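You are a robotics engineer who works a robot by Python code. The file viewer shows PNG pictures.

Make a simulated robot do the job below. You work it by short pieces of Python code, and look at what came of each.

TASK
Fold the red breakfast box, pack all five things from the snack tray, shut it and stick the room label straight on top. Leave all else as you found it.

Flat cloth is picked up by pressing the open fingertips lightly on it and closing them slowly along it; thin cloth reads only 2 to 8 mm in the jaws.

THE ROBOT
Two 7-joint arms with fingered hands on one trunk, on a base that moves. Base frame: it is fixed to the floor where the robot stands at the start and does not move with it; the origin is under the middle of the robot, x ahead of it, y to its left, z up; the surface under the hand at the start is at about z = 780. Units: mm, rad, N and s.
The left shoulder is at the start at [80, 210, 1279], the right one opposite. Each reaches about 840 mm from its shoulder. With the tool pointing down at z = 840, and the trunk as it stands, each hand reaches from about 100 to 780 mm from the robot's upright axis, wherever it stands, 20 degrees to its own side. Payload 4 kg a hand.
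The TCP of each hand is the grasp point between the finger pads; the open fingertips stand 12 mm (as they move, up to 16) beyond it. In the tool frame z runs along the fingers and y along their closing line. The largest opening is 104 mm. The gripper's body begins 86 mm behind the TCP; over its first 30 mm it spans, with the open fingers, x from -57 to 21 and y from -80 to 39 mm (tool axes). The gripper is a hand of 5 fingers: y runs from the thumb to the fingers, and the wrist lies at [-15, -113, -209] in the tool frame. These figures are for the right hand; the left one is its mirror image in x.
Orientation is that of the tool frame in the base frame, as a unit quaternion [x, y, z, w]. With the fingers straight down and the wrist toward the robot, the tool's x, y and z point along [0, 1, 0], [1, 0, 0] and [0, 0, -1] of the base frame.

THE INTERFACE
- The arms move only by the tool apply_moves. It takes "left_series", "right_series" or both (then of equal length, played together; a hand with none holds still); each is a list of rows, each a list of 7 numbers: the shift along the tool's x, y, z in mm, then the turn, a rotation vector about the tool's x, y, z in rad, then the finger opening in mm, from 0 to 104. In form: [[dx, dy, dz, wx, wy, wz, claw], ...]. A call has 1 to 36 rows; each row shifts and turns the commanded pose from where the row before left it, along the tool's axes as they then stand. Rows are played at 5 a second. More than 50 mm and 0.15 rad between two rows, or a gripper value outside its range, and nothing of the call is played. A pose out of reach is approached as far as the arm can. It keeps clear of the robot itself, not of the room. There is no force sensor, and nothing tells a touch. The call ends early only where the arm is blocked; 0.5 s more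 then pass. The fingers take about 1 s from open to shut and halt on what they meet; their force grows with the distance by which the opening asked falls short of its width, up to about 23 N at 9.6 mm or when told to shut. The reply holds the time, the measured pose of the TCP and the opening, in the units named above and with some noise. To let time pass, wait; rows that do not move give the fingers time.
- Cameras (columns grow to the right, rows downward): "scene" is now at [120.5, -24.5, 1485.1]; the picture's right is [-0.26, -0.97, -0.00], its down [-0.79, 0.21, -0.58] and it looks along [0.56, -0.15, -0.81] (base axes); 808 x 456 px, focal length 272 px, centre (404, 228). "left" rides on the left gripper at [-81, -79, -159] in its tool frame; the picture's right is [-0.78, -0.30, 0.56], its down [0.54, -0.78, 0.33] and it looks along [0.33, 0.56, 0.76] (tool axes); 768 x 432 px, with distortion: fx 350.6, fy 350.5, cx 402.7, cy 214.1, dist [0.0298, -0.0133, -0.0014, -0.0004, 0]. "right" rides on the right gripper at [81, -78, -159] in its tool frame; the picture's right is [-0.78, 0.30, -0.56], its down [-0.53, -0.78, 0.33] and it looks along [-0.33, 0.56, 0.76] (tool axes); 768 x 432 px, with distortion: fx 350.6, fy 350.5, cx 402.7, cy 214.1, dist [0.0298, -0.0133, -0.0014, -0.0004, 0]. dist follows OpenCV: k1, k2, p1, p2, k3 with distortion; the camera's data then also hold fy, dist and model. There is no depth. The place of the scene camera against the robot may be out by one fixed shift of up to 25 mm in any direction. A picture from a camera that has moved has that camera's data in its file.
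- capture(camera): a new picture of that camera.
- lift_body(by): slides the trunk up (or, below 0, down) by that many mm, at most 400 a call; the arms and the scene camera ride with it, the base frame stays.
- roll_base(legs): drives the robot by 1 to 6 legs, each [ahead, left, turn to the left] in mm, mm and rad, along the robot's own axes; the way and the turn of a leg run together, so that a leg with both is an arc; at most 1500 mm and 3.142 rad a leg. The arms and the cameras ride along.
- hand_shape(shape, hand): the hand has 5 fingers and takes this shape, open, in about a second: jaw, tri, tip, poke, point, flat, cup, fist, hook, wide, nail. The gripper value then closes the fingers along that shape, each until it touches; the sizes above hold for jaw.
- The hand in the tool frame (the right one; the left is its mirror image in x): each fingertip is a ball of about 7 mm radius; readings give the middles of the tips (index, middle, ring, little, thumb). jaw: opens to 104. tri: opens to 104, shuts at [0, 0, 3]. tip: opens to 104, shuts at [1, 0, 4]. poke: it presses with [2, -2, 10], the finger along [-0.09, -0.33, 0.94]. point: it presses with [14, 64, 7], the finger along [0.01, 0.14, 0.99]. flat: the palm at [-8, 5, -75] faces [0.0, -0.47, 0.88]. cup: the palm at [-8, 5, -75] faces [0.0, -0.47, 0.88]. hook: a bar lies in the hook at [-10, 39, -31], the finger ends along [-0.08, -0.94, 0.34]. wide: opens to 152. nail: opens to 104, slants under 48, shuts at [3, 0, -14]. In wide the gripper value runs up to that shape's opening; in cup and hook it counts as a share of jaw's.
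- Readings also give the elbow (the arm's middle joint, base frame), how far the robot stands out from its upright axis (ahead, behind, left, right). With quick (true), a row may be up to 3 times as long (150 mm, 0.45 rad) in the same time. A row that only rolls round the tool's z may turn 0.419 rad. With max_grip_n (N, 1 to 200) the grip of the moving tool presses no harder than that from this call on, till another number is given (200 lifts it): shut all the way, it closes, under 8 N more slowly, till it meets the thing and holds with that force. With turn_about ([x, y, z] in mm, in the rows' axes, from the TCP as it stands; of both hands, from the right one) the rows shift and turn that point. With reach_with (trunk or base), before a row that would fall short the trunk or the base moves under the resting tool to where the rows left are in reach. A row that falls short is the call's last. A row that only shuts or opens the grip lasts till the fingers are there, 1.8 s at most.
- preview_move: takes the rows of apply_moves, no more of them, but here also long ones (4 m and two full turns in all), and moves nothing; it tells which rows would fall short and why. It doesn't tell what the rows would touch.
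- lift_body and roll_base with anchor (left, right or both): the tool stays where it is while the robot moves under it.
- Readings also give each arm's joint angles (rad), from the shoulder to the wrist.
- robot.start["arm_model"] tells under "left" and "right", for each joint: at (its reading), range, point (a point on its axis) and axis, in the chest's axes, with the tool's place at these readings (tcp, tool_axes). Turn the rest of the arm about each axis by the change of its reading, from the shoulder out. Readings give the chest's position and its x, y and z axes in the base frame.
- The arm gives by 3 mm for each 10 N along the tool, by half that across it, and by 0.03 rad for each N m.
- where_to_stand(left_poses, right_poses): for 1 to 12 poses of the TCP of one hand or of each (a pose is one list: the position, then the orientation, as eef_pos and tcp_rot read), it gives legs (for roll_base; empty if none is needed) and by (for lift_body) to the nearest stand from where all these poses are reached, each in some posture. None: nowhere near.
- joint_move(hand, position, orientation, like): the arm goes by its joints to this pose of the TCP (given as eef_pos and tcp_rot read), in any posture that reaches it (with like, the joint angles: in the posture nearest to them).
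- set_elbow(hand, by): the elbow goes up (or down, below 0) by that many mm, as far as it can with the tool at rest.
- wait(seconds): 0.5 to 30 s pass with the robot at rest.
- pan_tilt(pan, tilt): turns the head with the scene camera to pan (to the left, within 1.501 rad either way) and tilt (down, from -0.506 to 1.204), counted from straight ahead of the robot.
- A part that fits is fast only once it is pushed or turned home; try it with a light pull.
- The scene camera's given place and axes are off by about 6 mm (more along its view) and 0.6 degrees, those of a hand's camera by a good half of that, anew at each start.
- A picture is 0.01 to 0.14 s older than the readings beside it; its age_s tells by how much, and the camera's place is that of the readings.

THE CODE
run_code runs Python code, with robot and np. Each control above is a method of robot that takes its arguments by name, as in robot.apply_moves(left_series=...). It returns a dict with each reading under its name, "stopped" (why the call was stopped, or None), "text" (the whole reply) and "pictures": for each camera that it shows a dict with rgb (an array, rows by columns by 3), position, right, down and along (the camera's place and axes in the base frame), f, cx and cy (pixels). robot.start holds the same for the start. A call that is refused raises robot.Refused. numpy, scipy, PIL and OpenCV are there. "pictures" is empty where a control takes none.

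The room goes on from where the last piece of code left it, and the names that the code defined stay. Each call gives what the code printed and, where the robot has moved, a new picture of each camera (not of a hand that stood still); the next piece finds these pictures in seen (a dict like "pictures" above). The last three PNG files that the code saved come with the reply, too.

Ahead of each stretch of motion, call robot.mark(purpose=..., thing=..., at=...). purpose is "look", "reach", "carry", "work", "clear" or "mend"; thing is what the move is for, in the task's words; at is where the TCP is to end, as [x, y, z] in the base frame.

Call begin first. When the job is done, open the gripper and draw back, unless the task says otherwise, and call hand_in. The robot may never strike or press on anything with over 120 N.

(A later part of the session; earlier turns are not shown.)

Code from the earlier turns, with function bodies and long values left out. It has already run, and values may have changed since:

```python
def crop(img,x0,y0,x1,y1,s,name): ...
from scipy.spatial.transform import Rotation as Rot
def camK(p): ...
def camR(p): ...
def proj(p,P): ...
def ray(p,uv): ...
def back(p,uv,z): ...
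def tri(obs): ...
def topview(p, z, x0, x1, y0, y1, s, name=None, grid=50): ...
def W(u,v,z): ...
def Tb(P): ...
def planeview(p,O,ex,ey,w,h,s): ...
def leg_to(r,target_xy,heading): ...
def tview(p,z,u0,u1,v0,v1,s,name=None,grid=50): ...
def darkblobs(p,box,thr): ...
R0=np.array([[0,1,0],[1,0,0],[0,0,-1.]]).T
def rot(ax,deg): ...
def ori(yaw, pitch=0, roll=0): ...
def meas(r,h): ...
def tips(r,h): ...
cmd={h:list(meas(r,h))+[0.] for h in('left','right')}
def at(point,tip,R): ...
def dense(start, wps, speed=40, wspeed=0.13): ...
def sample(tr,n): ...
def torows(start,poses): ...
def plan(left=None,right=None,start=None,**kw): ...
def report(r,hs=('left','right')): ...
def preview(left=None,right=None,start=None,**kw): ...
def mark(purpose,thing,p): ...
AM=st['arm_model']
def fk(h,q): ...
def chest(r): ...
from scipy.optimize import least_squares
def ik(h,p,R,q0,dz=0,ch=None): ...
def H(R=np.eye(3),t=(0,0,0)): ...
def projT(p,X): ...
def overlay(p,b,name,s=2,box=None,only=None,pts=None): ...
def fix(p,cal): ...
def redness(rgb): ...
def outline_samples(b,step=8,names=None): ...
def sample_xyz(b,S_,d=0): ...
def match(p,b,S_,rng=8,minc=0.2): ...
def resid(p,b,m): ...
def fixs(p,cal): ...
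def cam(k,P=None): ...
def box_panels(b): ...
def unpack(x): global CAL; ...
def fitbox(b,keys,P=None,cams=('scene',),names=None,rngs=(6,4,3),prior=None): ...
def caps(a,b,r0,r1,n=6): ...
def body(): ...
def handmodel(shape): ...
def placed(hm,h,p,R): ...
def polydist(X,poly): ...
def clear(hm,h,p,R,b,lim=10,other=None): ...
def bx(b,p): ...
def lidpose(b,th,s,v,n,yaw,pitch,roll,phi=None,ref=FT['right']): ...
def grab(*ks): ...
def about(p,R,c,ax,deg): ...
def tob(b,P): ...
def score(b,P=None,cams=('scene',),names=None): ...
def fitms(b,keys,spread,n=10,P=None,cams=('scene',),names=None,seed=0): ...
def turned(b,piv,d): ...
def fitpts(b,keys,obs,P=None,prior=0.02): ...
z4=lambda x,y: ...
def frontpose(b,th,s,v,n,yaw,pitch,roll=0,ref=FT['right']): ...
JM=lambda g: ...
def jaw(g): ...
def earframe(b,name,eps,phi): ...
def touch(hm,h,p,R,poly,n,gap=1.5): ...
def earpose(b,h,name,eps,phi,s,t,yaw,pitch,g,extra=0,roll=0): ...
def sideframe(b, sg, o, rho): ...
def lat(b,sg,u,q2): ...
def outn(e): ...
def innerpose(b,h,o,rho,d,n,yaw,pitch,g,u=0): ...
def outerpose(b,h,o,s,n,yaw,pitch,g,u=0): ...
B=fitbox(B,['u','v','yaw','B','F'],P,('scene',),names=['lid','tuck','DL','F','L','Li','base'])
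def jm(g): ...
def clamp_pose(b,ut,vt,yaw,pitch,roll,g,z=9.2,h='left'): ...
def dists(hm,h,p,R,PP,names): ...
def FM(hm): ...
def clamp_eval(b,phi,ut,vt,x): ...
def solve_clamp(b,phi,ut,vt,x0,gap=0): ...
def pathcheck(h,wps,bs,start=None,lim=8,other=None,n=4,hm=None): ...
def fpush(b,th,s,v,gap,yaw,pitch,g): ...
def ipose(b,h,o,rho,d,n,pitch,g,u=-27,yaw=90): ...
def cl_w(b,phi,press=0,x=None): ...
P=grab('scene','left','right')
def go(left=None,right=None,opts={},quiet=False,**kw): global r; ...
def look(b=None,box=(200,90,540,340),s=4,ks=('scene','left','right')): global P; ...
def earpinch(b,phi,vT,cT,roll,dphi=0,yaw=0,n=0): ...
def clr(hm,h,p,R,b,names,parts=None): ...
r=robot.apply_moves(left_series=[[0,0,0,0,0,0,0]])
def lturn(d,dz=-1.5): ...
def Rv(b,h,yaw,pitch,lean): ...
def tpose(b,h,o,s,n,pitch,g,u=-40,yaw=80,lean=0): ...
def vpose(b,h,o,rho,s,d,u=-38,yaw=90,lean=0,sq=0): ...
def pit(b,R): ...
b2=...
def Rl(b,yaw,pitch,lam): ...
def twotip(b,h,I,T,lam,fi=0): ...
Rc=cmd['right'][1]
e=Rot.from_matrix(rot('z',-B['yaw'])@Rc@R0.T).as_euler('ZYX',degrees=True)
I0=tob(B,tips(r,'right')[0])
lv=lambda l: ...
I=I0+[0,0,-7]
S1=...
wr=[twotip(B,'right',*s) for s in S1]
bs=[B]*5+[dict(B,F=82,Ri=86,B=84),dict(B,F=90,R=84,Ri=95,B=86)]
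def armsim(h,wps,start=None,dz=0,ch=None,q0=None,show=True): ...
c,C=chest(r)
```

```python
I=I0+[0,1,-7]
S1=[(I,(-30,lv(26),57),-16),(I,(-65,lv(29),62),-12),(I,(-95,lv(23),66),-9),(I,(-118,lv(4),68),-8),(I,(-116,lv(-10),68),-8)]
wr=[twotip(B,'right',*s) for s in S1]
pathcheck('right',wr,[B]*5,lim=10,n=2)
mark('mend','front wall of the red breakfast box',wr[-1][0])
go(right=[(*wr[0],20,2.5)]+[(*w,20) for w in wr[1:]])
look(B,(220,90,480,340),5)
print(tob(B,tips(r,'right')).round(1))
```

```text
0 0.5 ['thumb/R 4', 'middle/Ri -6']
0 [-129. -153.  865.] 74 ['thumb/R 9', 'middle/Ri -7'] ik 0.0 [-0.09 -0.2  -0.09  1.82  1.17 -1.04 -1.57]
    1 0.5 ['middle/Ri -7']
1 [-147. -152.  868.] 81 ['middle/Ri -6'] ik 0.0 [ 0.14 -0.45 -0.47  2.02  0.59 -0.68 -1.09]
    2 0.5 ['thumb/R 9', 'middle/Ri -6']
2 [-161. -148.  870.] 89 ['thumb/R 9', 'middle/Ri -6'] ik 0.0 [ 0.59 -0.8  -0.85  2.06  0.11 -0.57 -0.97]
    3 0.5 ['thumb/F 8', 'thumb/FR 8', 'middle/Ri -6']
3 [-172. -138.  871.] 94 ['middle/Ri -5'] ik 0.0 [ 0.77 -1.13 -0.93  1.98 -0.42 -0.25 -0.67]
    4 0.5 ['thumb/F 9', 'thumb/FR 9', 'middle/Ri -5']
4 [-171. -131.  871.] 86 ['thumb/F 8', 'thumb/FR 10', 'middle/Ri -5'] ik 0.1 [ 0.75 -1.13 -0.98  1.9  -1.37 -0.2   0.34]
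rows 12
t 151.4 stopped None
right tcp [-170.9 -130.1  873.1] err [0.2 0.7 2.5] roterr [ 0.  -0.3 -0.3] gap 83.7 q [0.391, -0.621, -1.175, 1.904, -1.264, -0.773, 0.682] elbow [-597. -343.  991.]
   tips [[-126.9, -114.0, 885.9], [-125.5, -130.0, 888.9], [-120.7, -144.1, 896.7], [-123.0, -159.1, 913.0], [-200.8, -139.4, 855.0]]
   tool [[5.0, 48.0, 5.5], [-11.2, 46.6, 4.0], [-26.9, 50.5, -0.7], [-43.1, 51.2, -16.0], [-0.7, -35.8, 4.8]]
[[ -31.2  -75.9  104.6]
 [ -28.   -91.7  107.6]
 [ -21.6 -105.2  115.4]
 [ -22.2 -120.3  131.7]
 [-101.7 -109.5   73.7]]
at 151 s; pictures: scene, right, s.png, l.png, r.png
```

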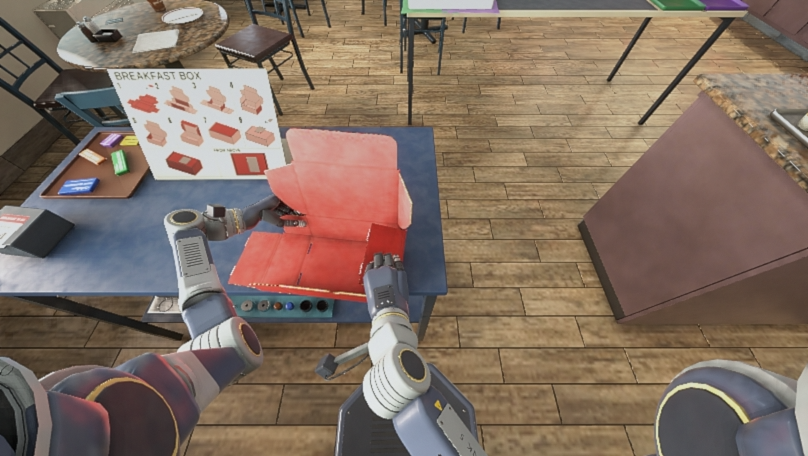

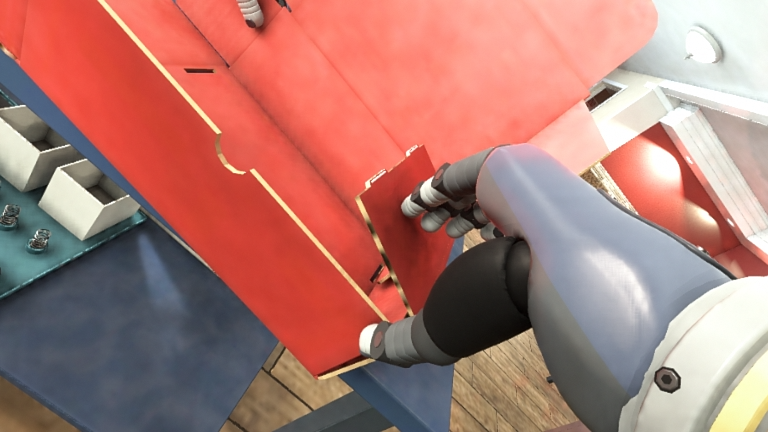

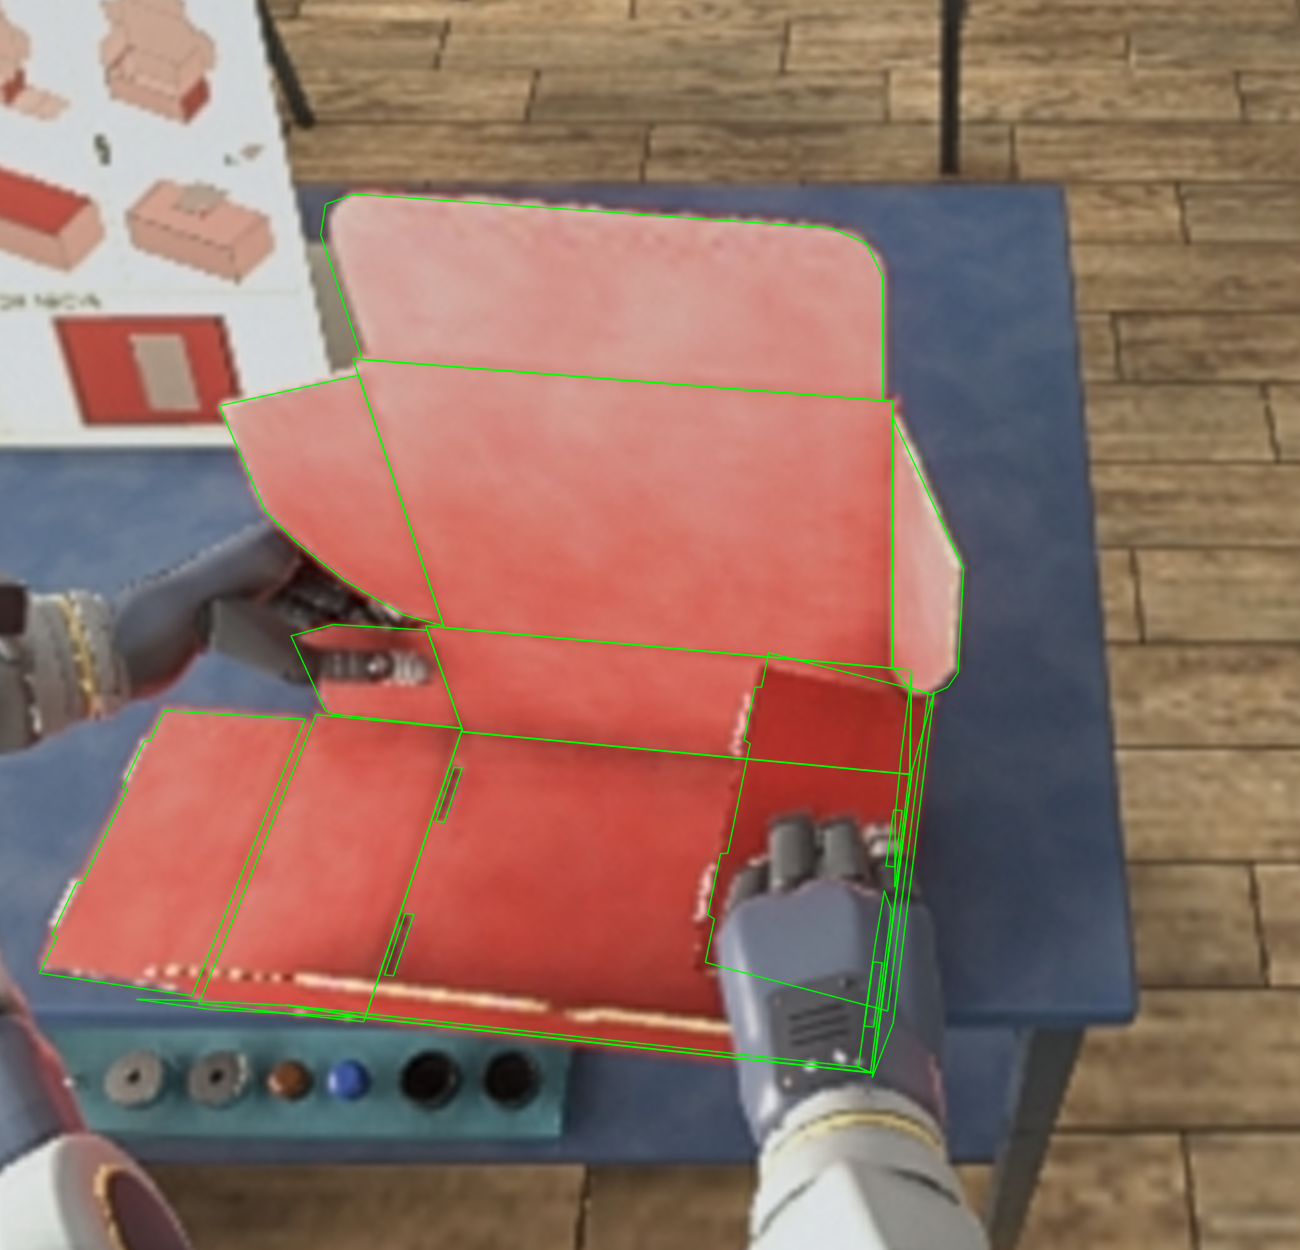

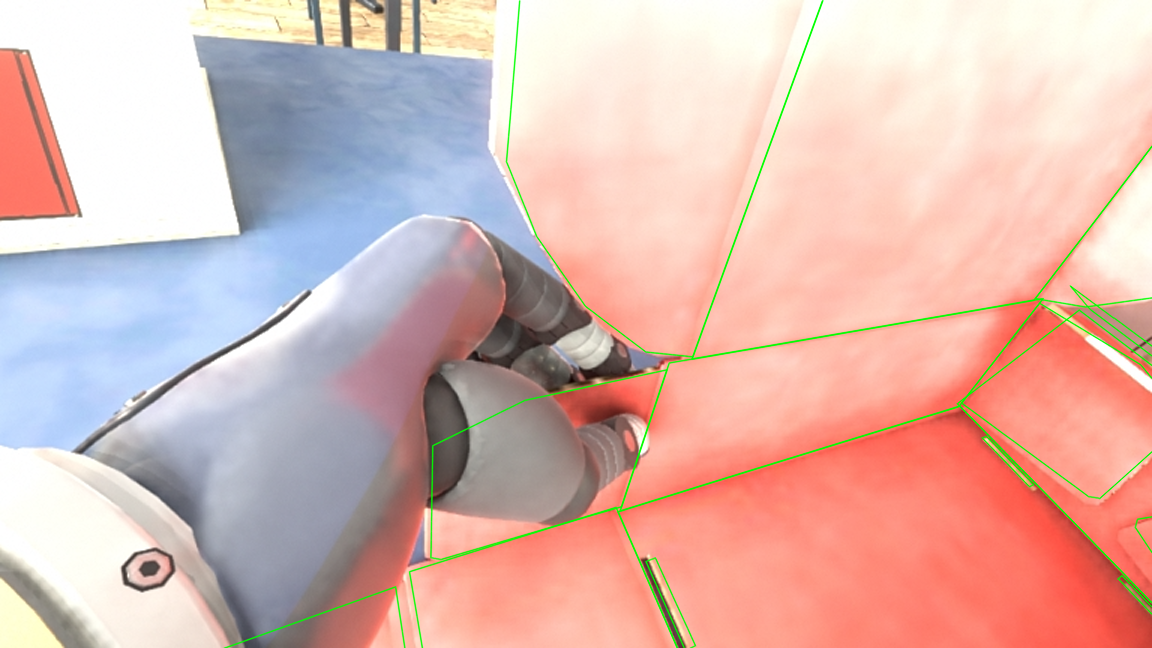

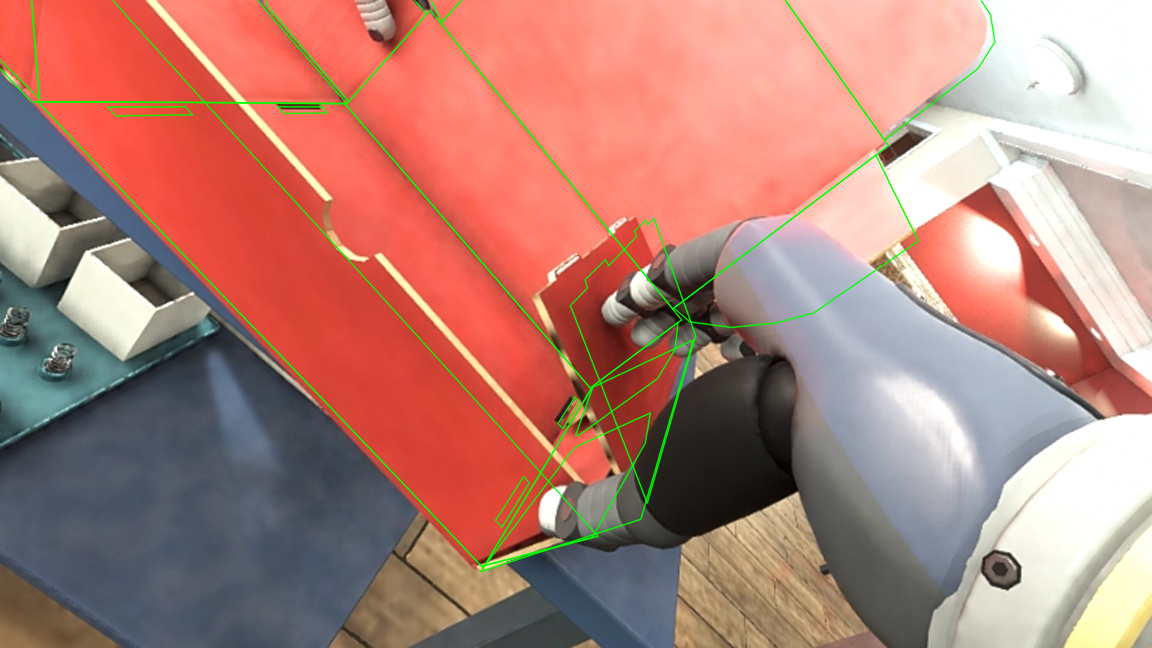

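```python
Rc=cmd['right'][1];Ic=tob(B,cmd['right'][0]+Rc@jaw(cmd['right'][2])[0]);print(Ic,cmd['right'][2])
e=Rot.from_matrix(rot('z',-B['yaw'])@Rc@R0.T).as_euler('ZYX',degrees=True);print(e)
R2=Rl(B,e[0]+2,-e[1]-4,-8);g2=80
p2=at(bx(B,Ic+[0,4,-17]),jaw(g2)[0],R2)
print(tob(B,p2+R2@np.array([-0.7,-32.8,4.8])).round(1))
mark('work','right inner wall and back wall of the red breakfast box',p2)
go(left=[(*lturn(20,-0.5),30,3),(*lturn(20,-0.5),30,2)],right=[(p2,R2,g2,20,5)])
B.update(F=85,B=87,R=84,Ri=94)
look(B,(220,90,480,340),5)
print(tob(B,tips(r,'right')).round(1))
```

```text
[-30.99580604 -74.86508453 104.62429894] 85.62
[ 21.62199568 -22.38027875  -8.        ]
[ -97.5 -107.4   61.9]
rows 5
t 152.9 stopped None
left tcp [ 12.2  84.7 839. ] err [-0.4  0.2 -0.2] roterr [-0.4  0.  -0. ] gap 0.8 q [0.67, 0.485, -0.035, 0.93, 1.237, -1.525, -0.74] elbow [-328.  103.  956.]
   tips [[17.9, 77.2, 843.3], [18.4, 88.5, 828.1], [20.5, 100.1, 819.8], [29.1, 117.2, 813.4], [6.0, 84.1, 836.1]]
   tool [[-6.0, 7.8, 3.4], [12.3, 3.0, 3.2], [25.9, 1.1, -1.3], [42.9, 4.9, -11.6], [0.2, -6.4, 2.3]]
right tcp [-167.8 -127.4  859.1] err [0.6 0.4 1.2] roterr [-0.1  0.1  0. ] gap 79.8 q [0.456, -0.59, -1.208, 1.894, -1.101, -0.81, 0.524] elbow [-585. -337.  982.]
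   tips [[-125.6, -109.2, 868.8], [-120.9, -124.3, 871.3], [-117.7, -140.0, 877.5], [-118.0, -155.0, 893.9], [-210.6, -141.8, 840.8]]
   tool [[5.6, 46.4, 4.3], [-10.4, 47.2, 4.2], [-27.1, 47.6, 0.1], [-43.6, 48.2, -14.8], [-0.6, -48.7, 3.4]]
[[ -30.4  -71.    87.5]
 [ -24.   -85.5   90. ]
 [ -19.1 -100.7   96.2]
 [ -17.8 -115.7  112.6]
 [-111.2 -112.9   59.5]]
at 153 s; pictures: scene, right, left, s.png, l.png, r.png
```

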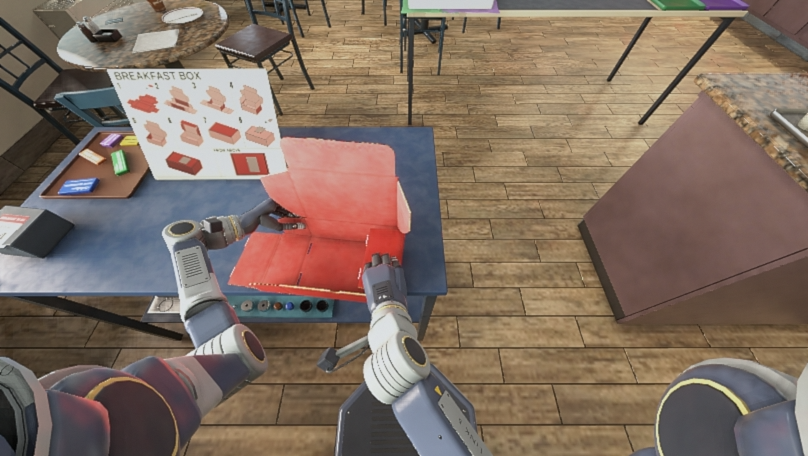

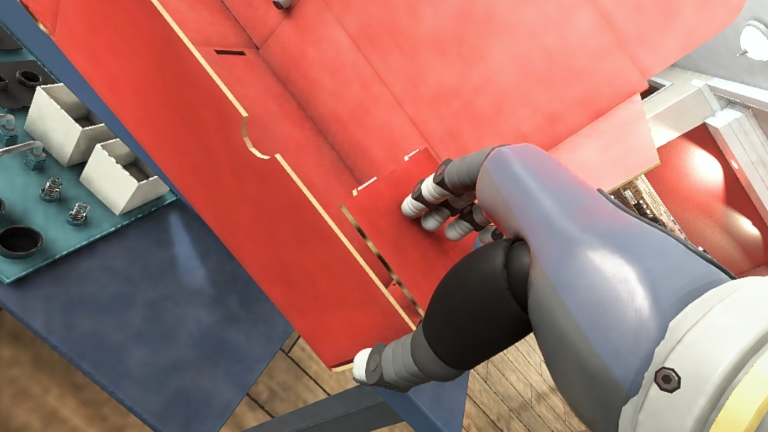

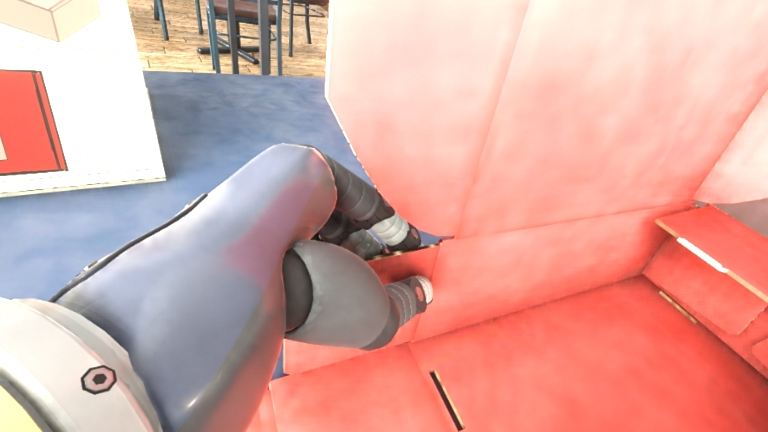

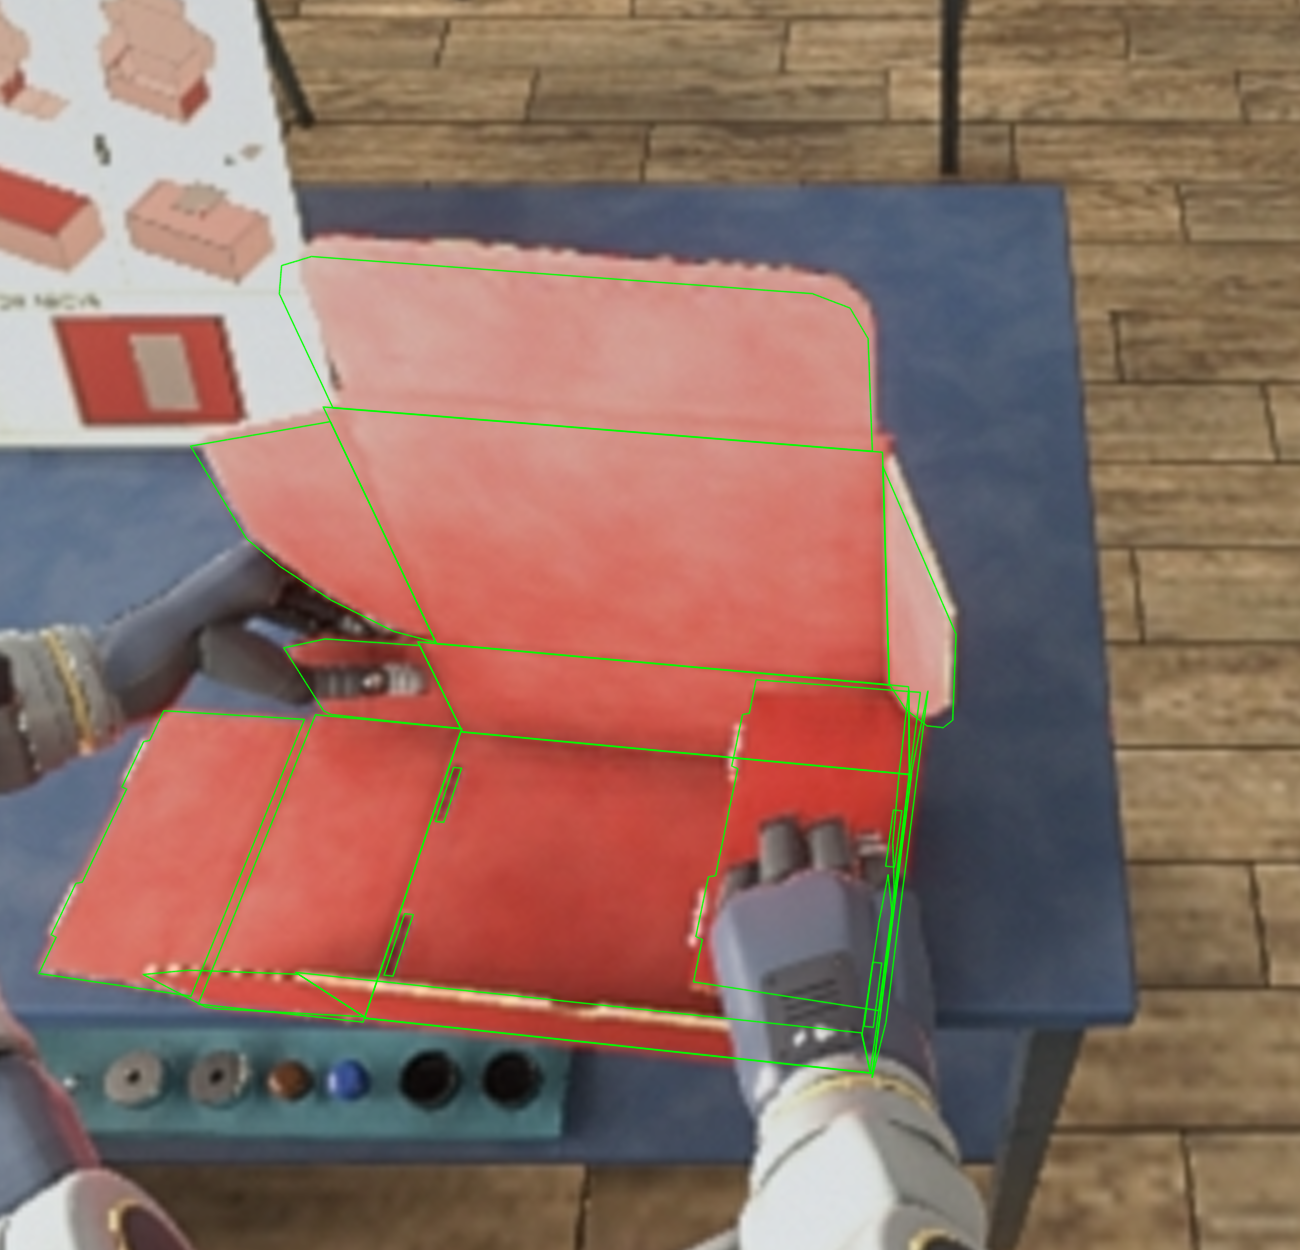

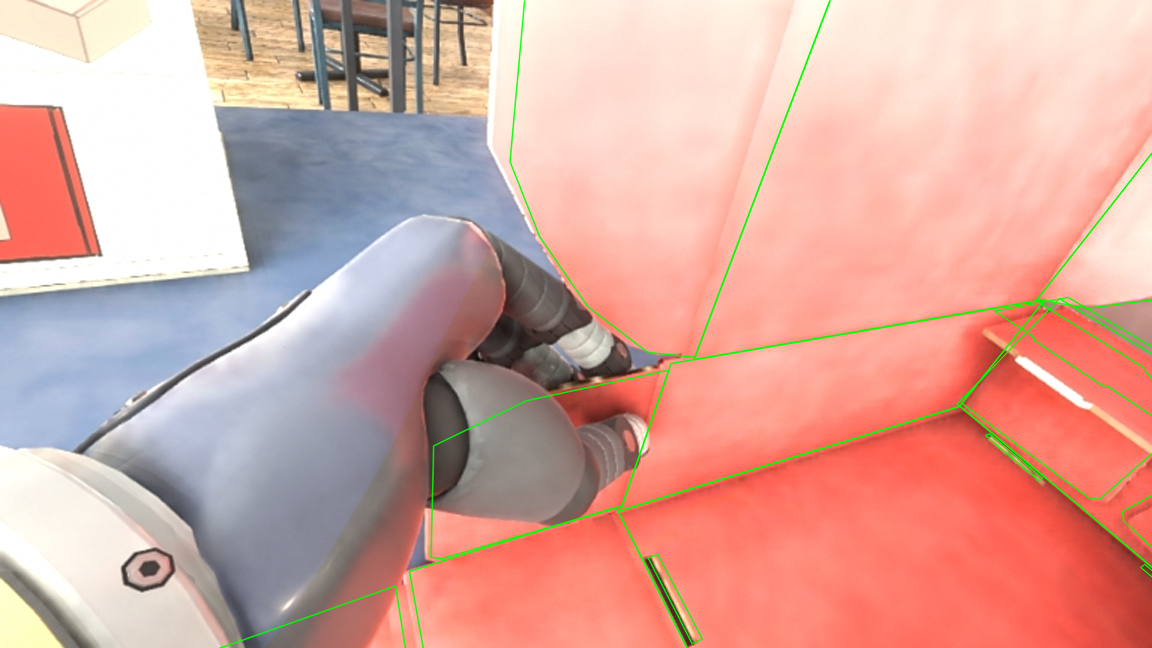

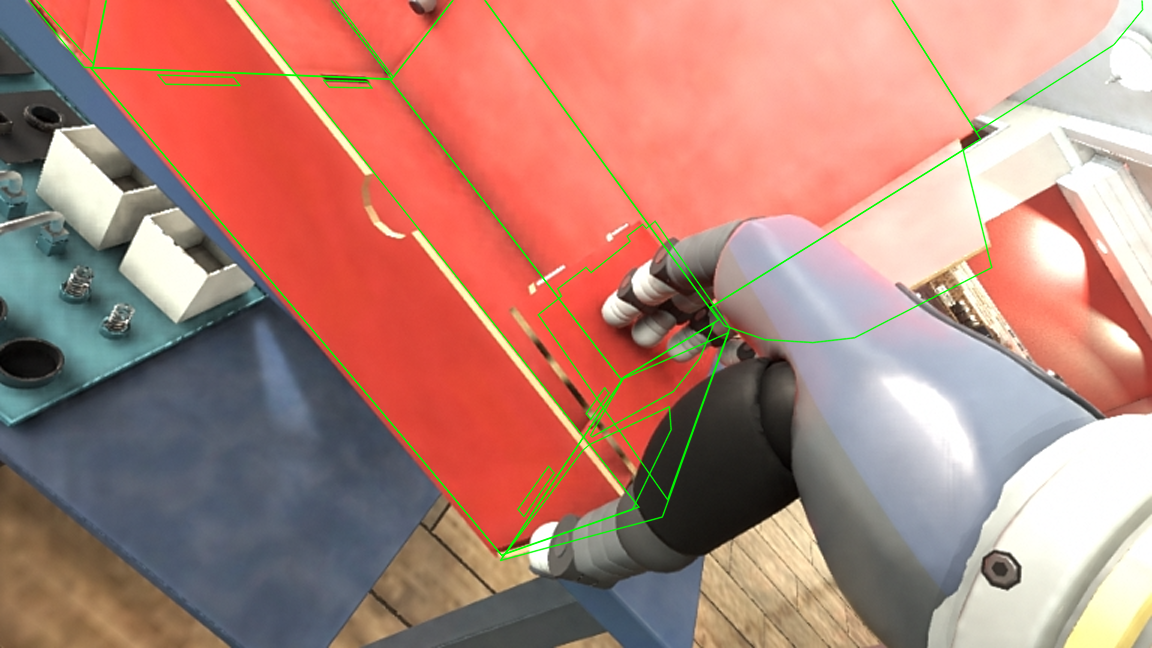

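```python
B.update(F=84,B=85.5,R=86,Ri=101)
I=np.array([-30.4,-69.5,87.])
S2=[(I,(-110,lv(6),58),-9),(I,(-92,lv(24),56),-11),(I,(-60,lv(27),54),-15),(I,(-27,lv(21),52),-19),(I,(-22,lv(12.5),51),-21)]
wr=[twotip(B,'right',*s) for s in S2]
U0=-20
sch=[(vpose(B,'right',88,115,50,53,U0,88,20),88,115),(vpose(B,'right',89,135,49,51,U0,89,19),89,135),(vpose(B,'right',90,155,47,48,U0,90,18),90,155),(vpose(B,'right',90,170,46,44,U0,90,17),90,170)]
pathcheck('right',wr+[s[0] for s in sch],[B]*5+[dict(B,R=s[1],Ri=s[2]) for s in sch],lim=10,n=1)
for w in wr+[s[0] for s in sch]: print(Rot.from_matrix(rot('z',-B['yaw'])@w[1]@R0.T).as_euler('ZYX',degrees=True).round(),tob(B,w[0]+jaw(w[2])@w[1].T).round().tolist())
```

```text
0 [-168. -136.  857.] 89 ['middle/Ri -1'] ik 0.0 [ 0.29 -0.49 -1.02  1.97 -0.76 -0.78  0.24]
1 [-159. -146.  856.] 90 ['index/Ri -1'] ik 0.0 [ 0.05 -0.41 -0.7   2.02 -0.27 -0.72 -0.2 ]
2 [-143. -149.  855.] 78 ['index/Ri -1'] ik 0.0 [-0.12 -0.34 -0.35  1.99  0.39 -0.7  -0.85]
3 [-126. -147.  854.] 69 ['thumb/R 9', 'index/Ri -1'] ik 0.0 [-0.06 -0.18 -0.19  1.84  0.97 -1.01 -1.49]
4 [-123. -143.  854.] 62 ['thumb/FR 4', 'thumb/R 0', 'index/Ri -1'] ik 0.0 [-0.04 -0.16 -0.17  1.78  1.11 -1.05 -1.64]
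5 [-123. -143.  847.] 54 ['thumb/FR 2', 'thumb/R 0', 'index/Ri 0'] ik 0.0 [-0.07 -0.1  -0.19  1.79  0.95 -1.11 -1.56]
6 [-121. -146.  838.] 41 ['thumb/FR 1', 'thumb/R 0', 'index/Ri 0'] ik 0.0 [-0.14 -0.04 -0.26  1.83  0.61 -1.15 -1.25]
7 [-121. -151.  831.] 27 ['thumb/FR 0', 'thumb/R 1', 'index/Ri 1'] ik 0.0 [-0.2   0.04 -0.32  1.82  0.39 -1.25 -1.05]
8 [-121. -157.  829.] 15 ['thumb/FR 0', 'thumb/R 0', 'index/Ri 0'] ik 0.0 [-0.21  0.06 -0.32  1.82  0.34 -1.3  -1.01]
[ 34. -17.  -9.] [[-30.0, -70.0, 87.0], [-21.0, -84.0, 89.0], [-13.0, -98.0, 95.0], [-13.0, -112.0, 114.0], [-110.0, -131.0, 58.0]]
[ 49. -18. -11.] [[-30.0, -69.0, 87.0], [-18.0, -81.0, 89.0], [-7.0, -93.0, 96.0], [-4.0, -106.0, 115.0], [-92.0, -149.0, 56.0]]
[ 67. -22. -15.] [[-30.0, -70.0, 87.0], [-16.0, -77.0, 90.0], [-3.0, -85.0, 98.0], [3.0, -98.0, 117.0], [-60.0, -152.0, 54.0]]
[ 89. -27. -19.] [[-30.0, -70.0, 87.0], [-14.0, -72.0, 91.0], [0.0, -76.0, 100.0], [9.0, -86.0, 118.0], [-27.0, -146.0, 52.0]]
[ 93. -30. -21.] [[-30.0, -70.0, 87.0], [-14.0, -72.0, 92.0], [0.0, -75.0, 101.0], [9.0, -86.0, 118.0], [-22.0, -137.0, 51.0]]
[ 97. -23. -22.] [[-33.0, -71.0, 73.0], [-16.0, -72.0, 79.0], [-2.0, -73.0, 88.0], [7.0, -80.0, 106.0], [-20.0, -136.0, 50.0]]
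[ 93. -10. -19.] [[-28.0, -79.0, 56.0], [-12.0, -79.0, 61.0], [3.0, -79.0, 70.0], [12.0, -82.0, 89.0], [-20.0, -135.0, 49.0]]
[ 90.  -1. -18.] [[-26.0, -92.0, 45.0], [-9.0, -92.0, 50.0], [5.0, -91.0, 58.0], [15.0, -90.0, 76.0], [-20.0, -134.0, 47.0]]
[ 89.   2. -17.] [[-25.0, -104.0, 42.0], [-9.0, -104.0, 47.0], [6.0, -103.0, 55.0], [16.0, -101.0, 72.0], [-20.0, -134.0, 46.0]]
at 153 s; pictures: none, as the robot has not moved
```

```python
ws=[(*w,22) for w in wr[:4]]+[(*wr[4],10,1.5)]+[(*s[0],12,2) for s in sch]
mark('work','right inner wall of the red breakfast box',ws[-1][0])
go(right=ws)
B.update(R=90,Ri=170)
look(B,(220,90,480,340),5)
print(tob(B,tips(r,'right')).round(1))
```

```text
rows 18
t 157.1 stopped None
right tcp [-120.1 -155.4  831.8] err [1.1 1.8 2.4] roterr [-0.1 -0.2 -0.2] gap 36.8 q [-0.436, 0.058, -0.096, 1.833, 0.321, -1.302, -1.002] elbow [-420. -396.  928.]
   tips [[-121.9, -126.5, 824.2], [-104.8, -129.6, 829.5], [-92.2, -135.5, 838.9], [-79.9, -134.2, 854.8], [-122.2, -175.6, 830.6]]
   tool [[7.1, 28.7, 4.4], [-11.0, 27.6, 4.5], [-26.4, 22.9, -0.4], [-42.6, 25.1, -12.1], [0.1, -20.3, 2.2]]
[[ -24.7  -87.8   42.9]
 [  -7.4  -89.    48.2]
 [   5.7  -93.5   57.6]
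 [  17.8  -90.8   73.5]
 [ -19.5 -136.7   49.3]]
at 158 s; pictures: scene, right, s.png, l.png, r.png
```

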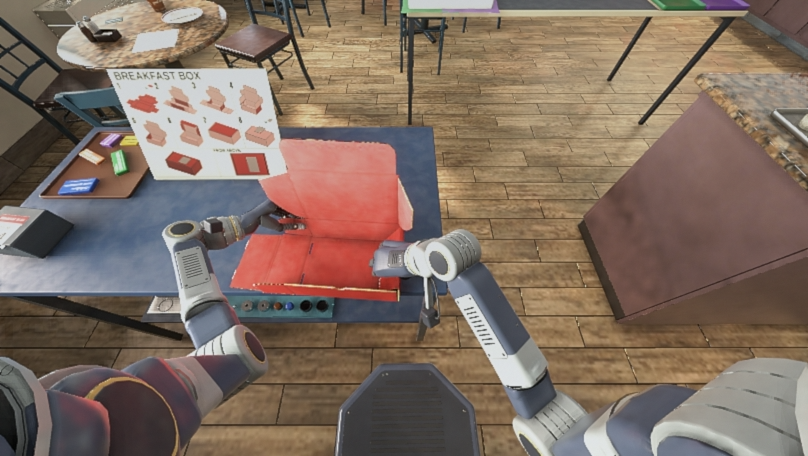

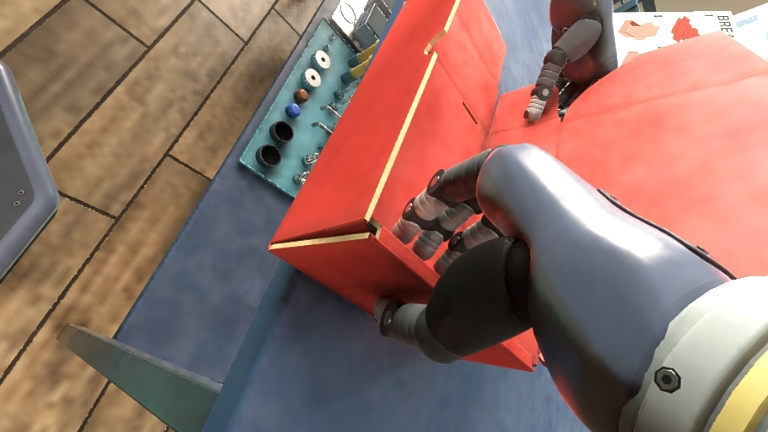

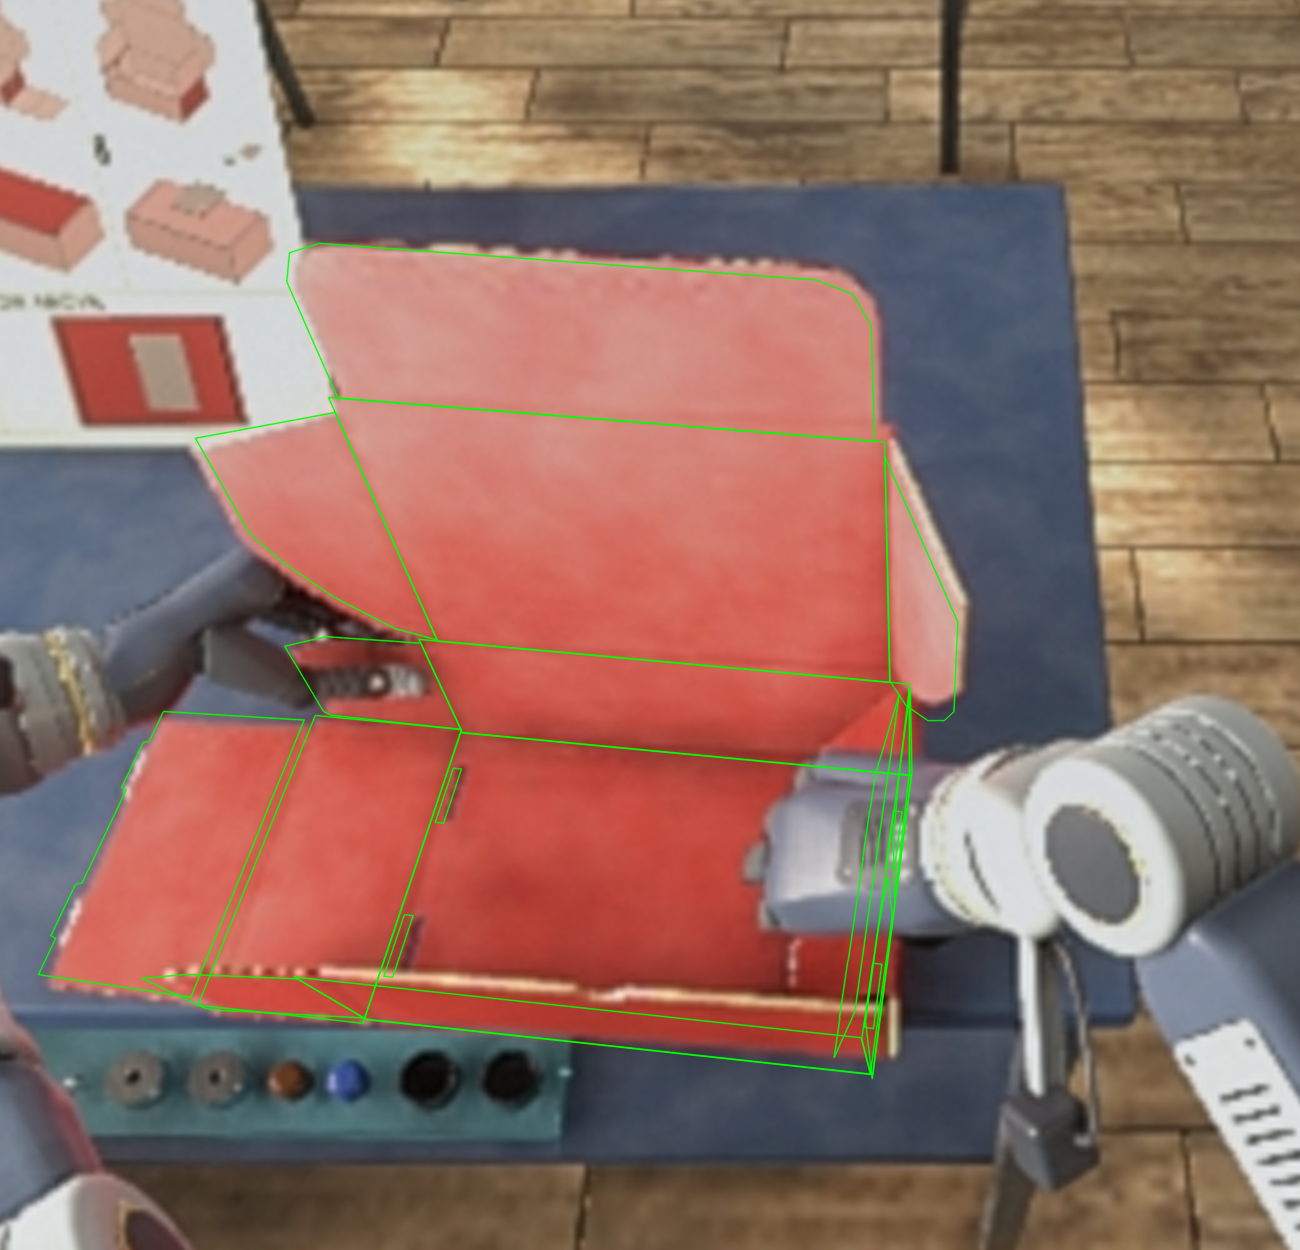

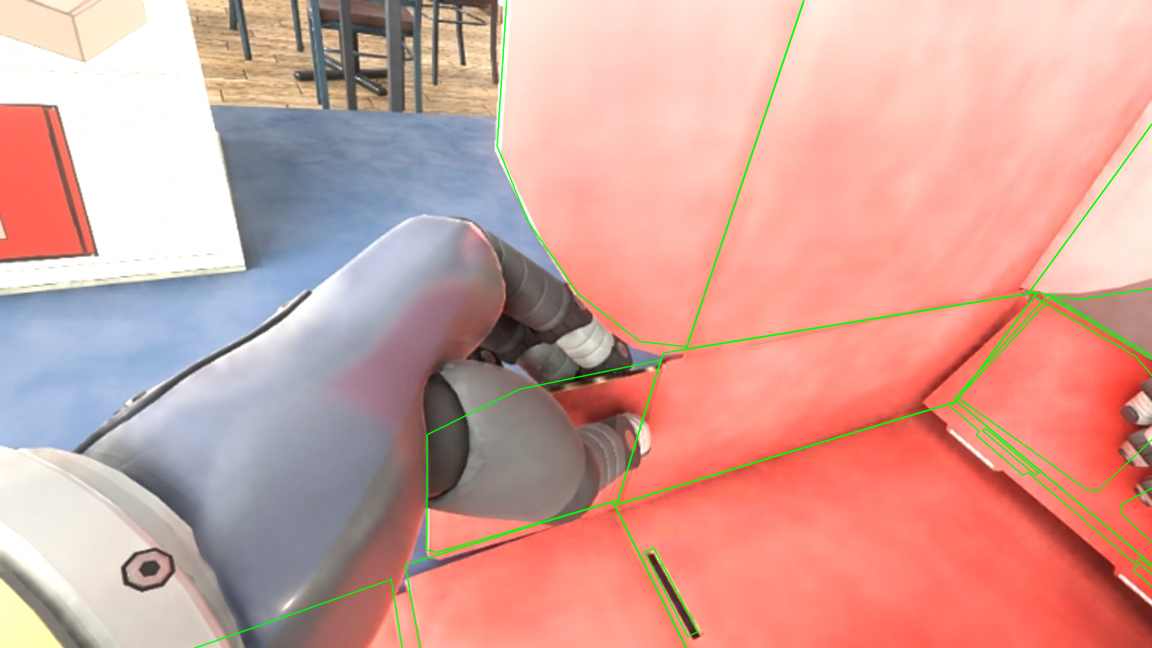

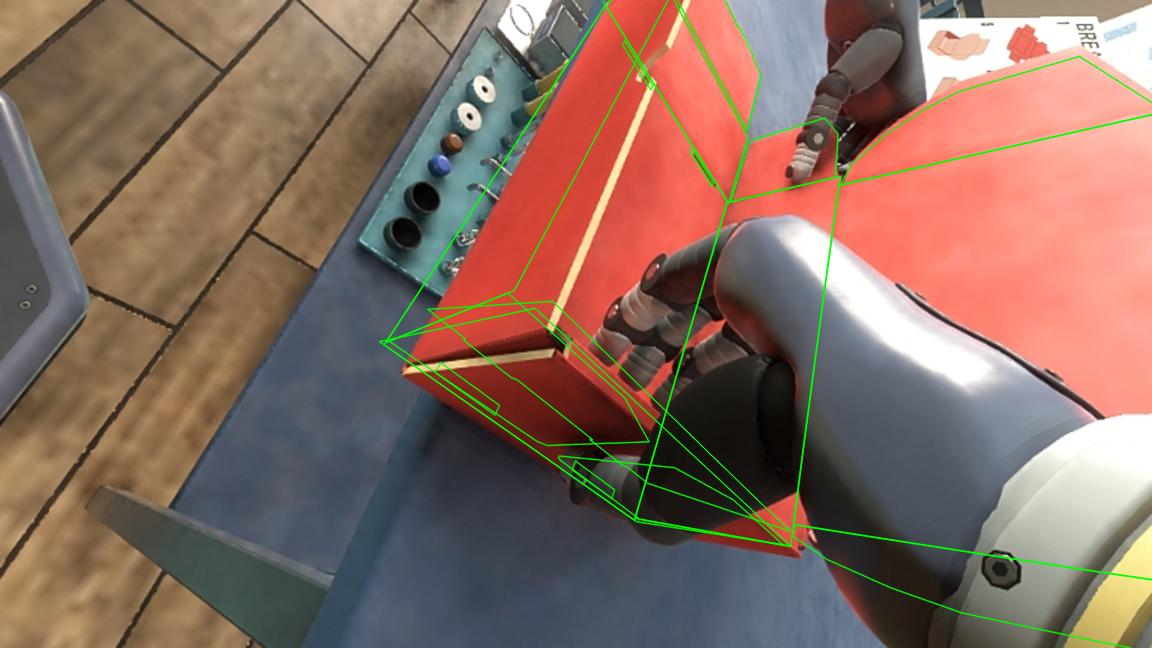

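```python
crop(P['right']['rgb'],330,190,450,280,11,'r.png')
crop(P['left']['rgb'],590,170,768,432,5,'l.png')
b2=dict(B,u=-83,v=-45,yaw=-3.8,F=88,R=89,Ri=150)
b2=fitbox(b2,['u','v','yaw','B','F'],P,('scene','left','right'),names=['lid','tuck','DL','L','Li','base','BL','B','slot0','slot1','F','FL'],rngs=(6,4,3))
b2=fitpts(b2,['R','Ri'],[('right','R',1,(553/1.5,352/1.5)),('left','Ri',10,(925/1.5,401/1.5))],P)
overlay(cam('right',P),b2,'r2.png',3,box=(200,80,600,430))
print(tob(b2,tips(r,'right')).round(1),tob(b2,box_panels(b2)['Ri']).round())
```

```text
{'u': -82.5, 'v': -45.7, 'yaw': -4.2, 'B': 86.8, 'F': 71.6} [(308, np.float64(0.71)), (44, np.float64(2.31)), (156, np.float64(0.73))]
{'R': 90.1, 'Ri': 158.4} [-1.1 -1.4  1.3 -4.5]
[[ -33.4  -83.5   42.9]
 [ -16.1  -85.3   48.2]
 [  -3.1  -90.3   57.6]
 [   9.1  -88.    73.5]
 [ -30.  -132.5   49.3]] [[ -80. -120.   84.]
 [ -77.  -90.   10.]
 [ -58.  -90.   10.]
 [ -57.  -89.    7.]
 [ -28.  -89.    7.]
 [ -27.  -90.   10.]
 [  27.  -90.   10.]
 [  28.  -89.    7.]
 [  57.  -89.    7.]
 [  58.  -90.   10.]
 [  77.  -90.   10.]
 [  80. -120.   84.]]
at 158 s; pictures: r.png, l.png, r2.png
```

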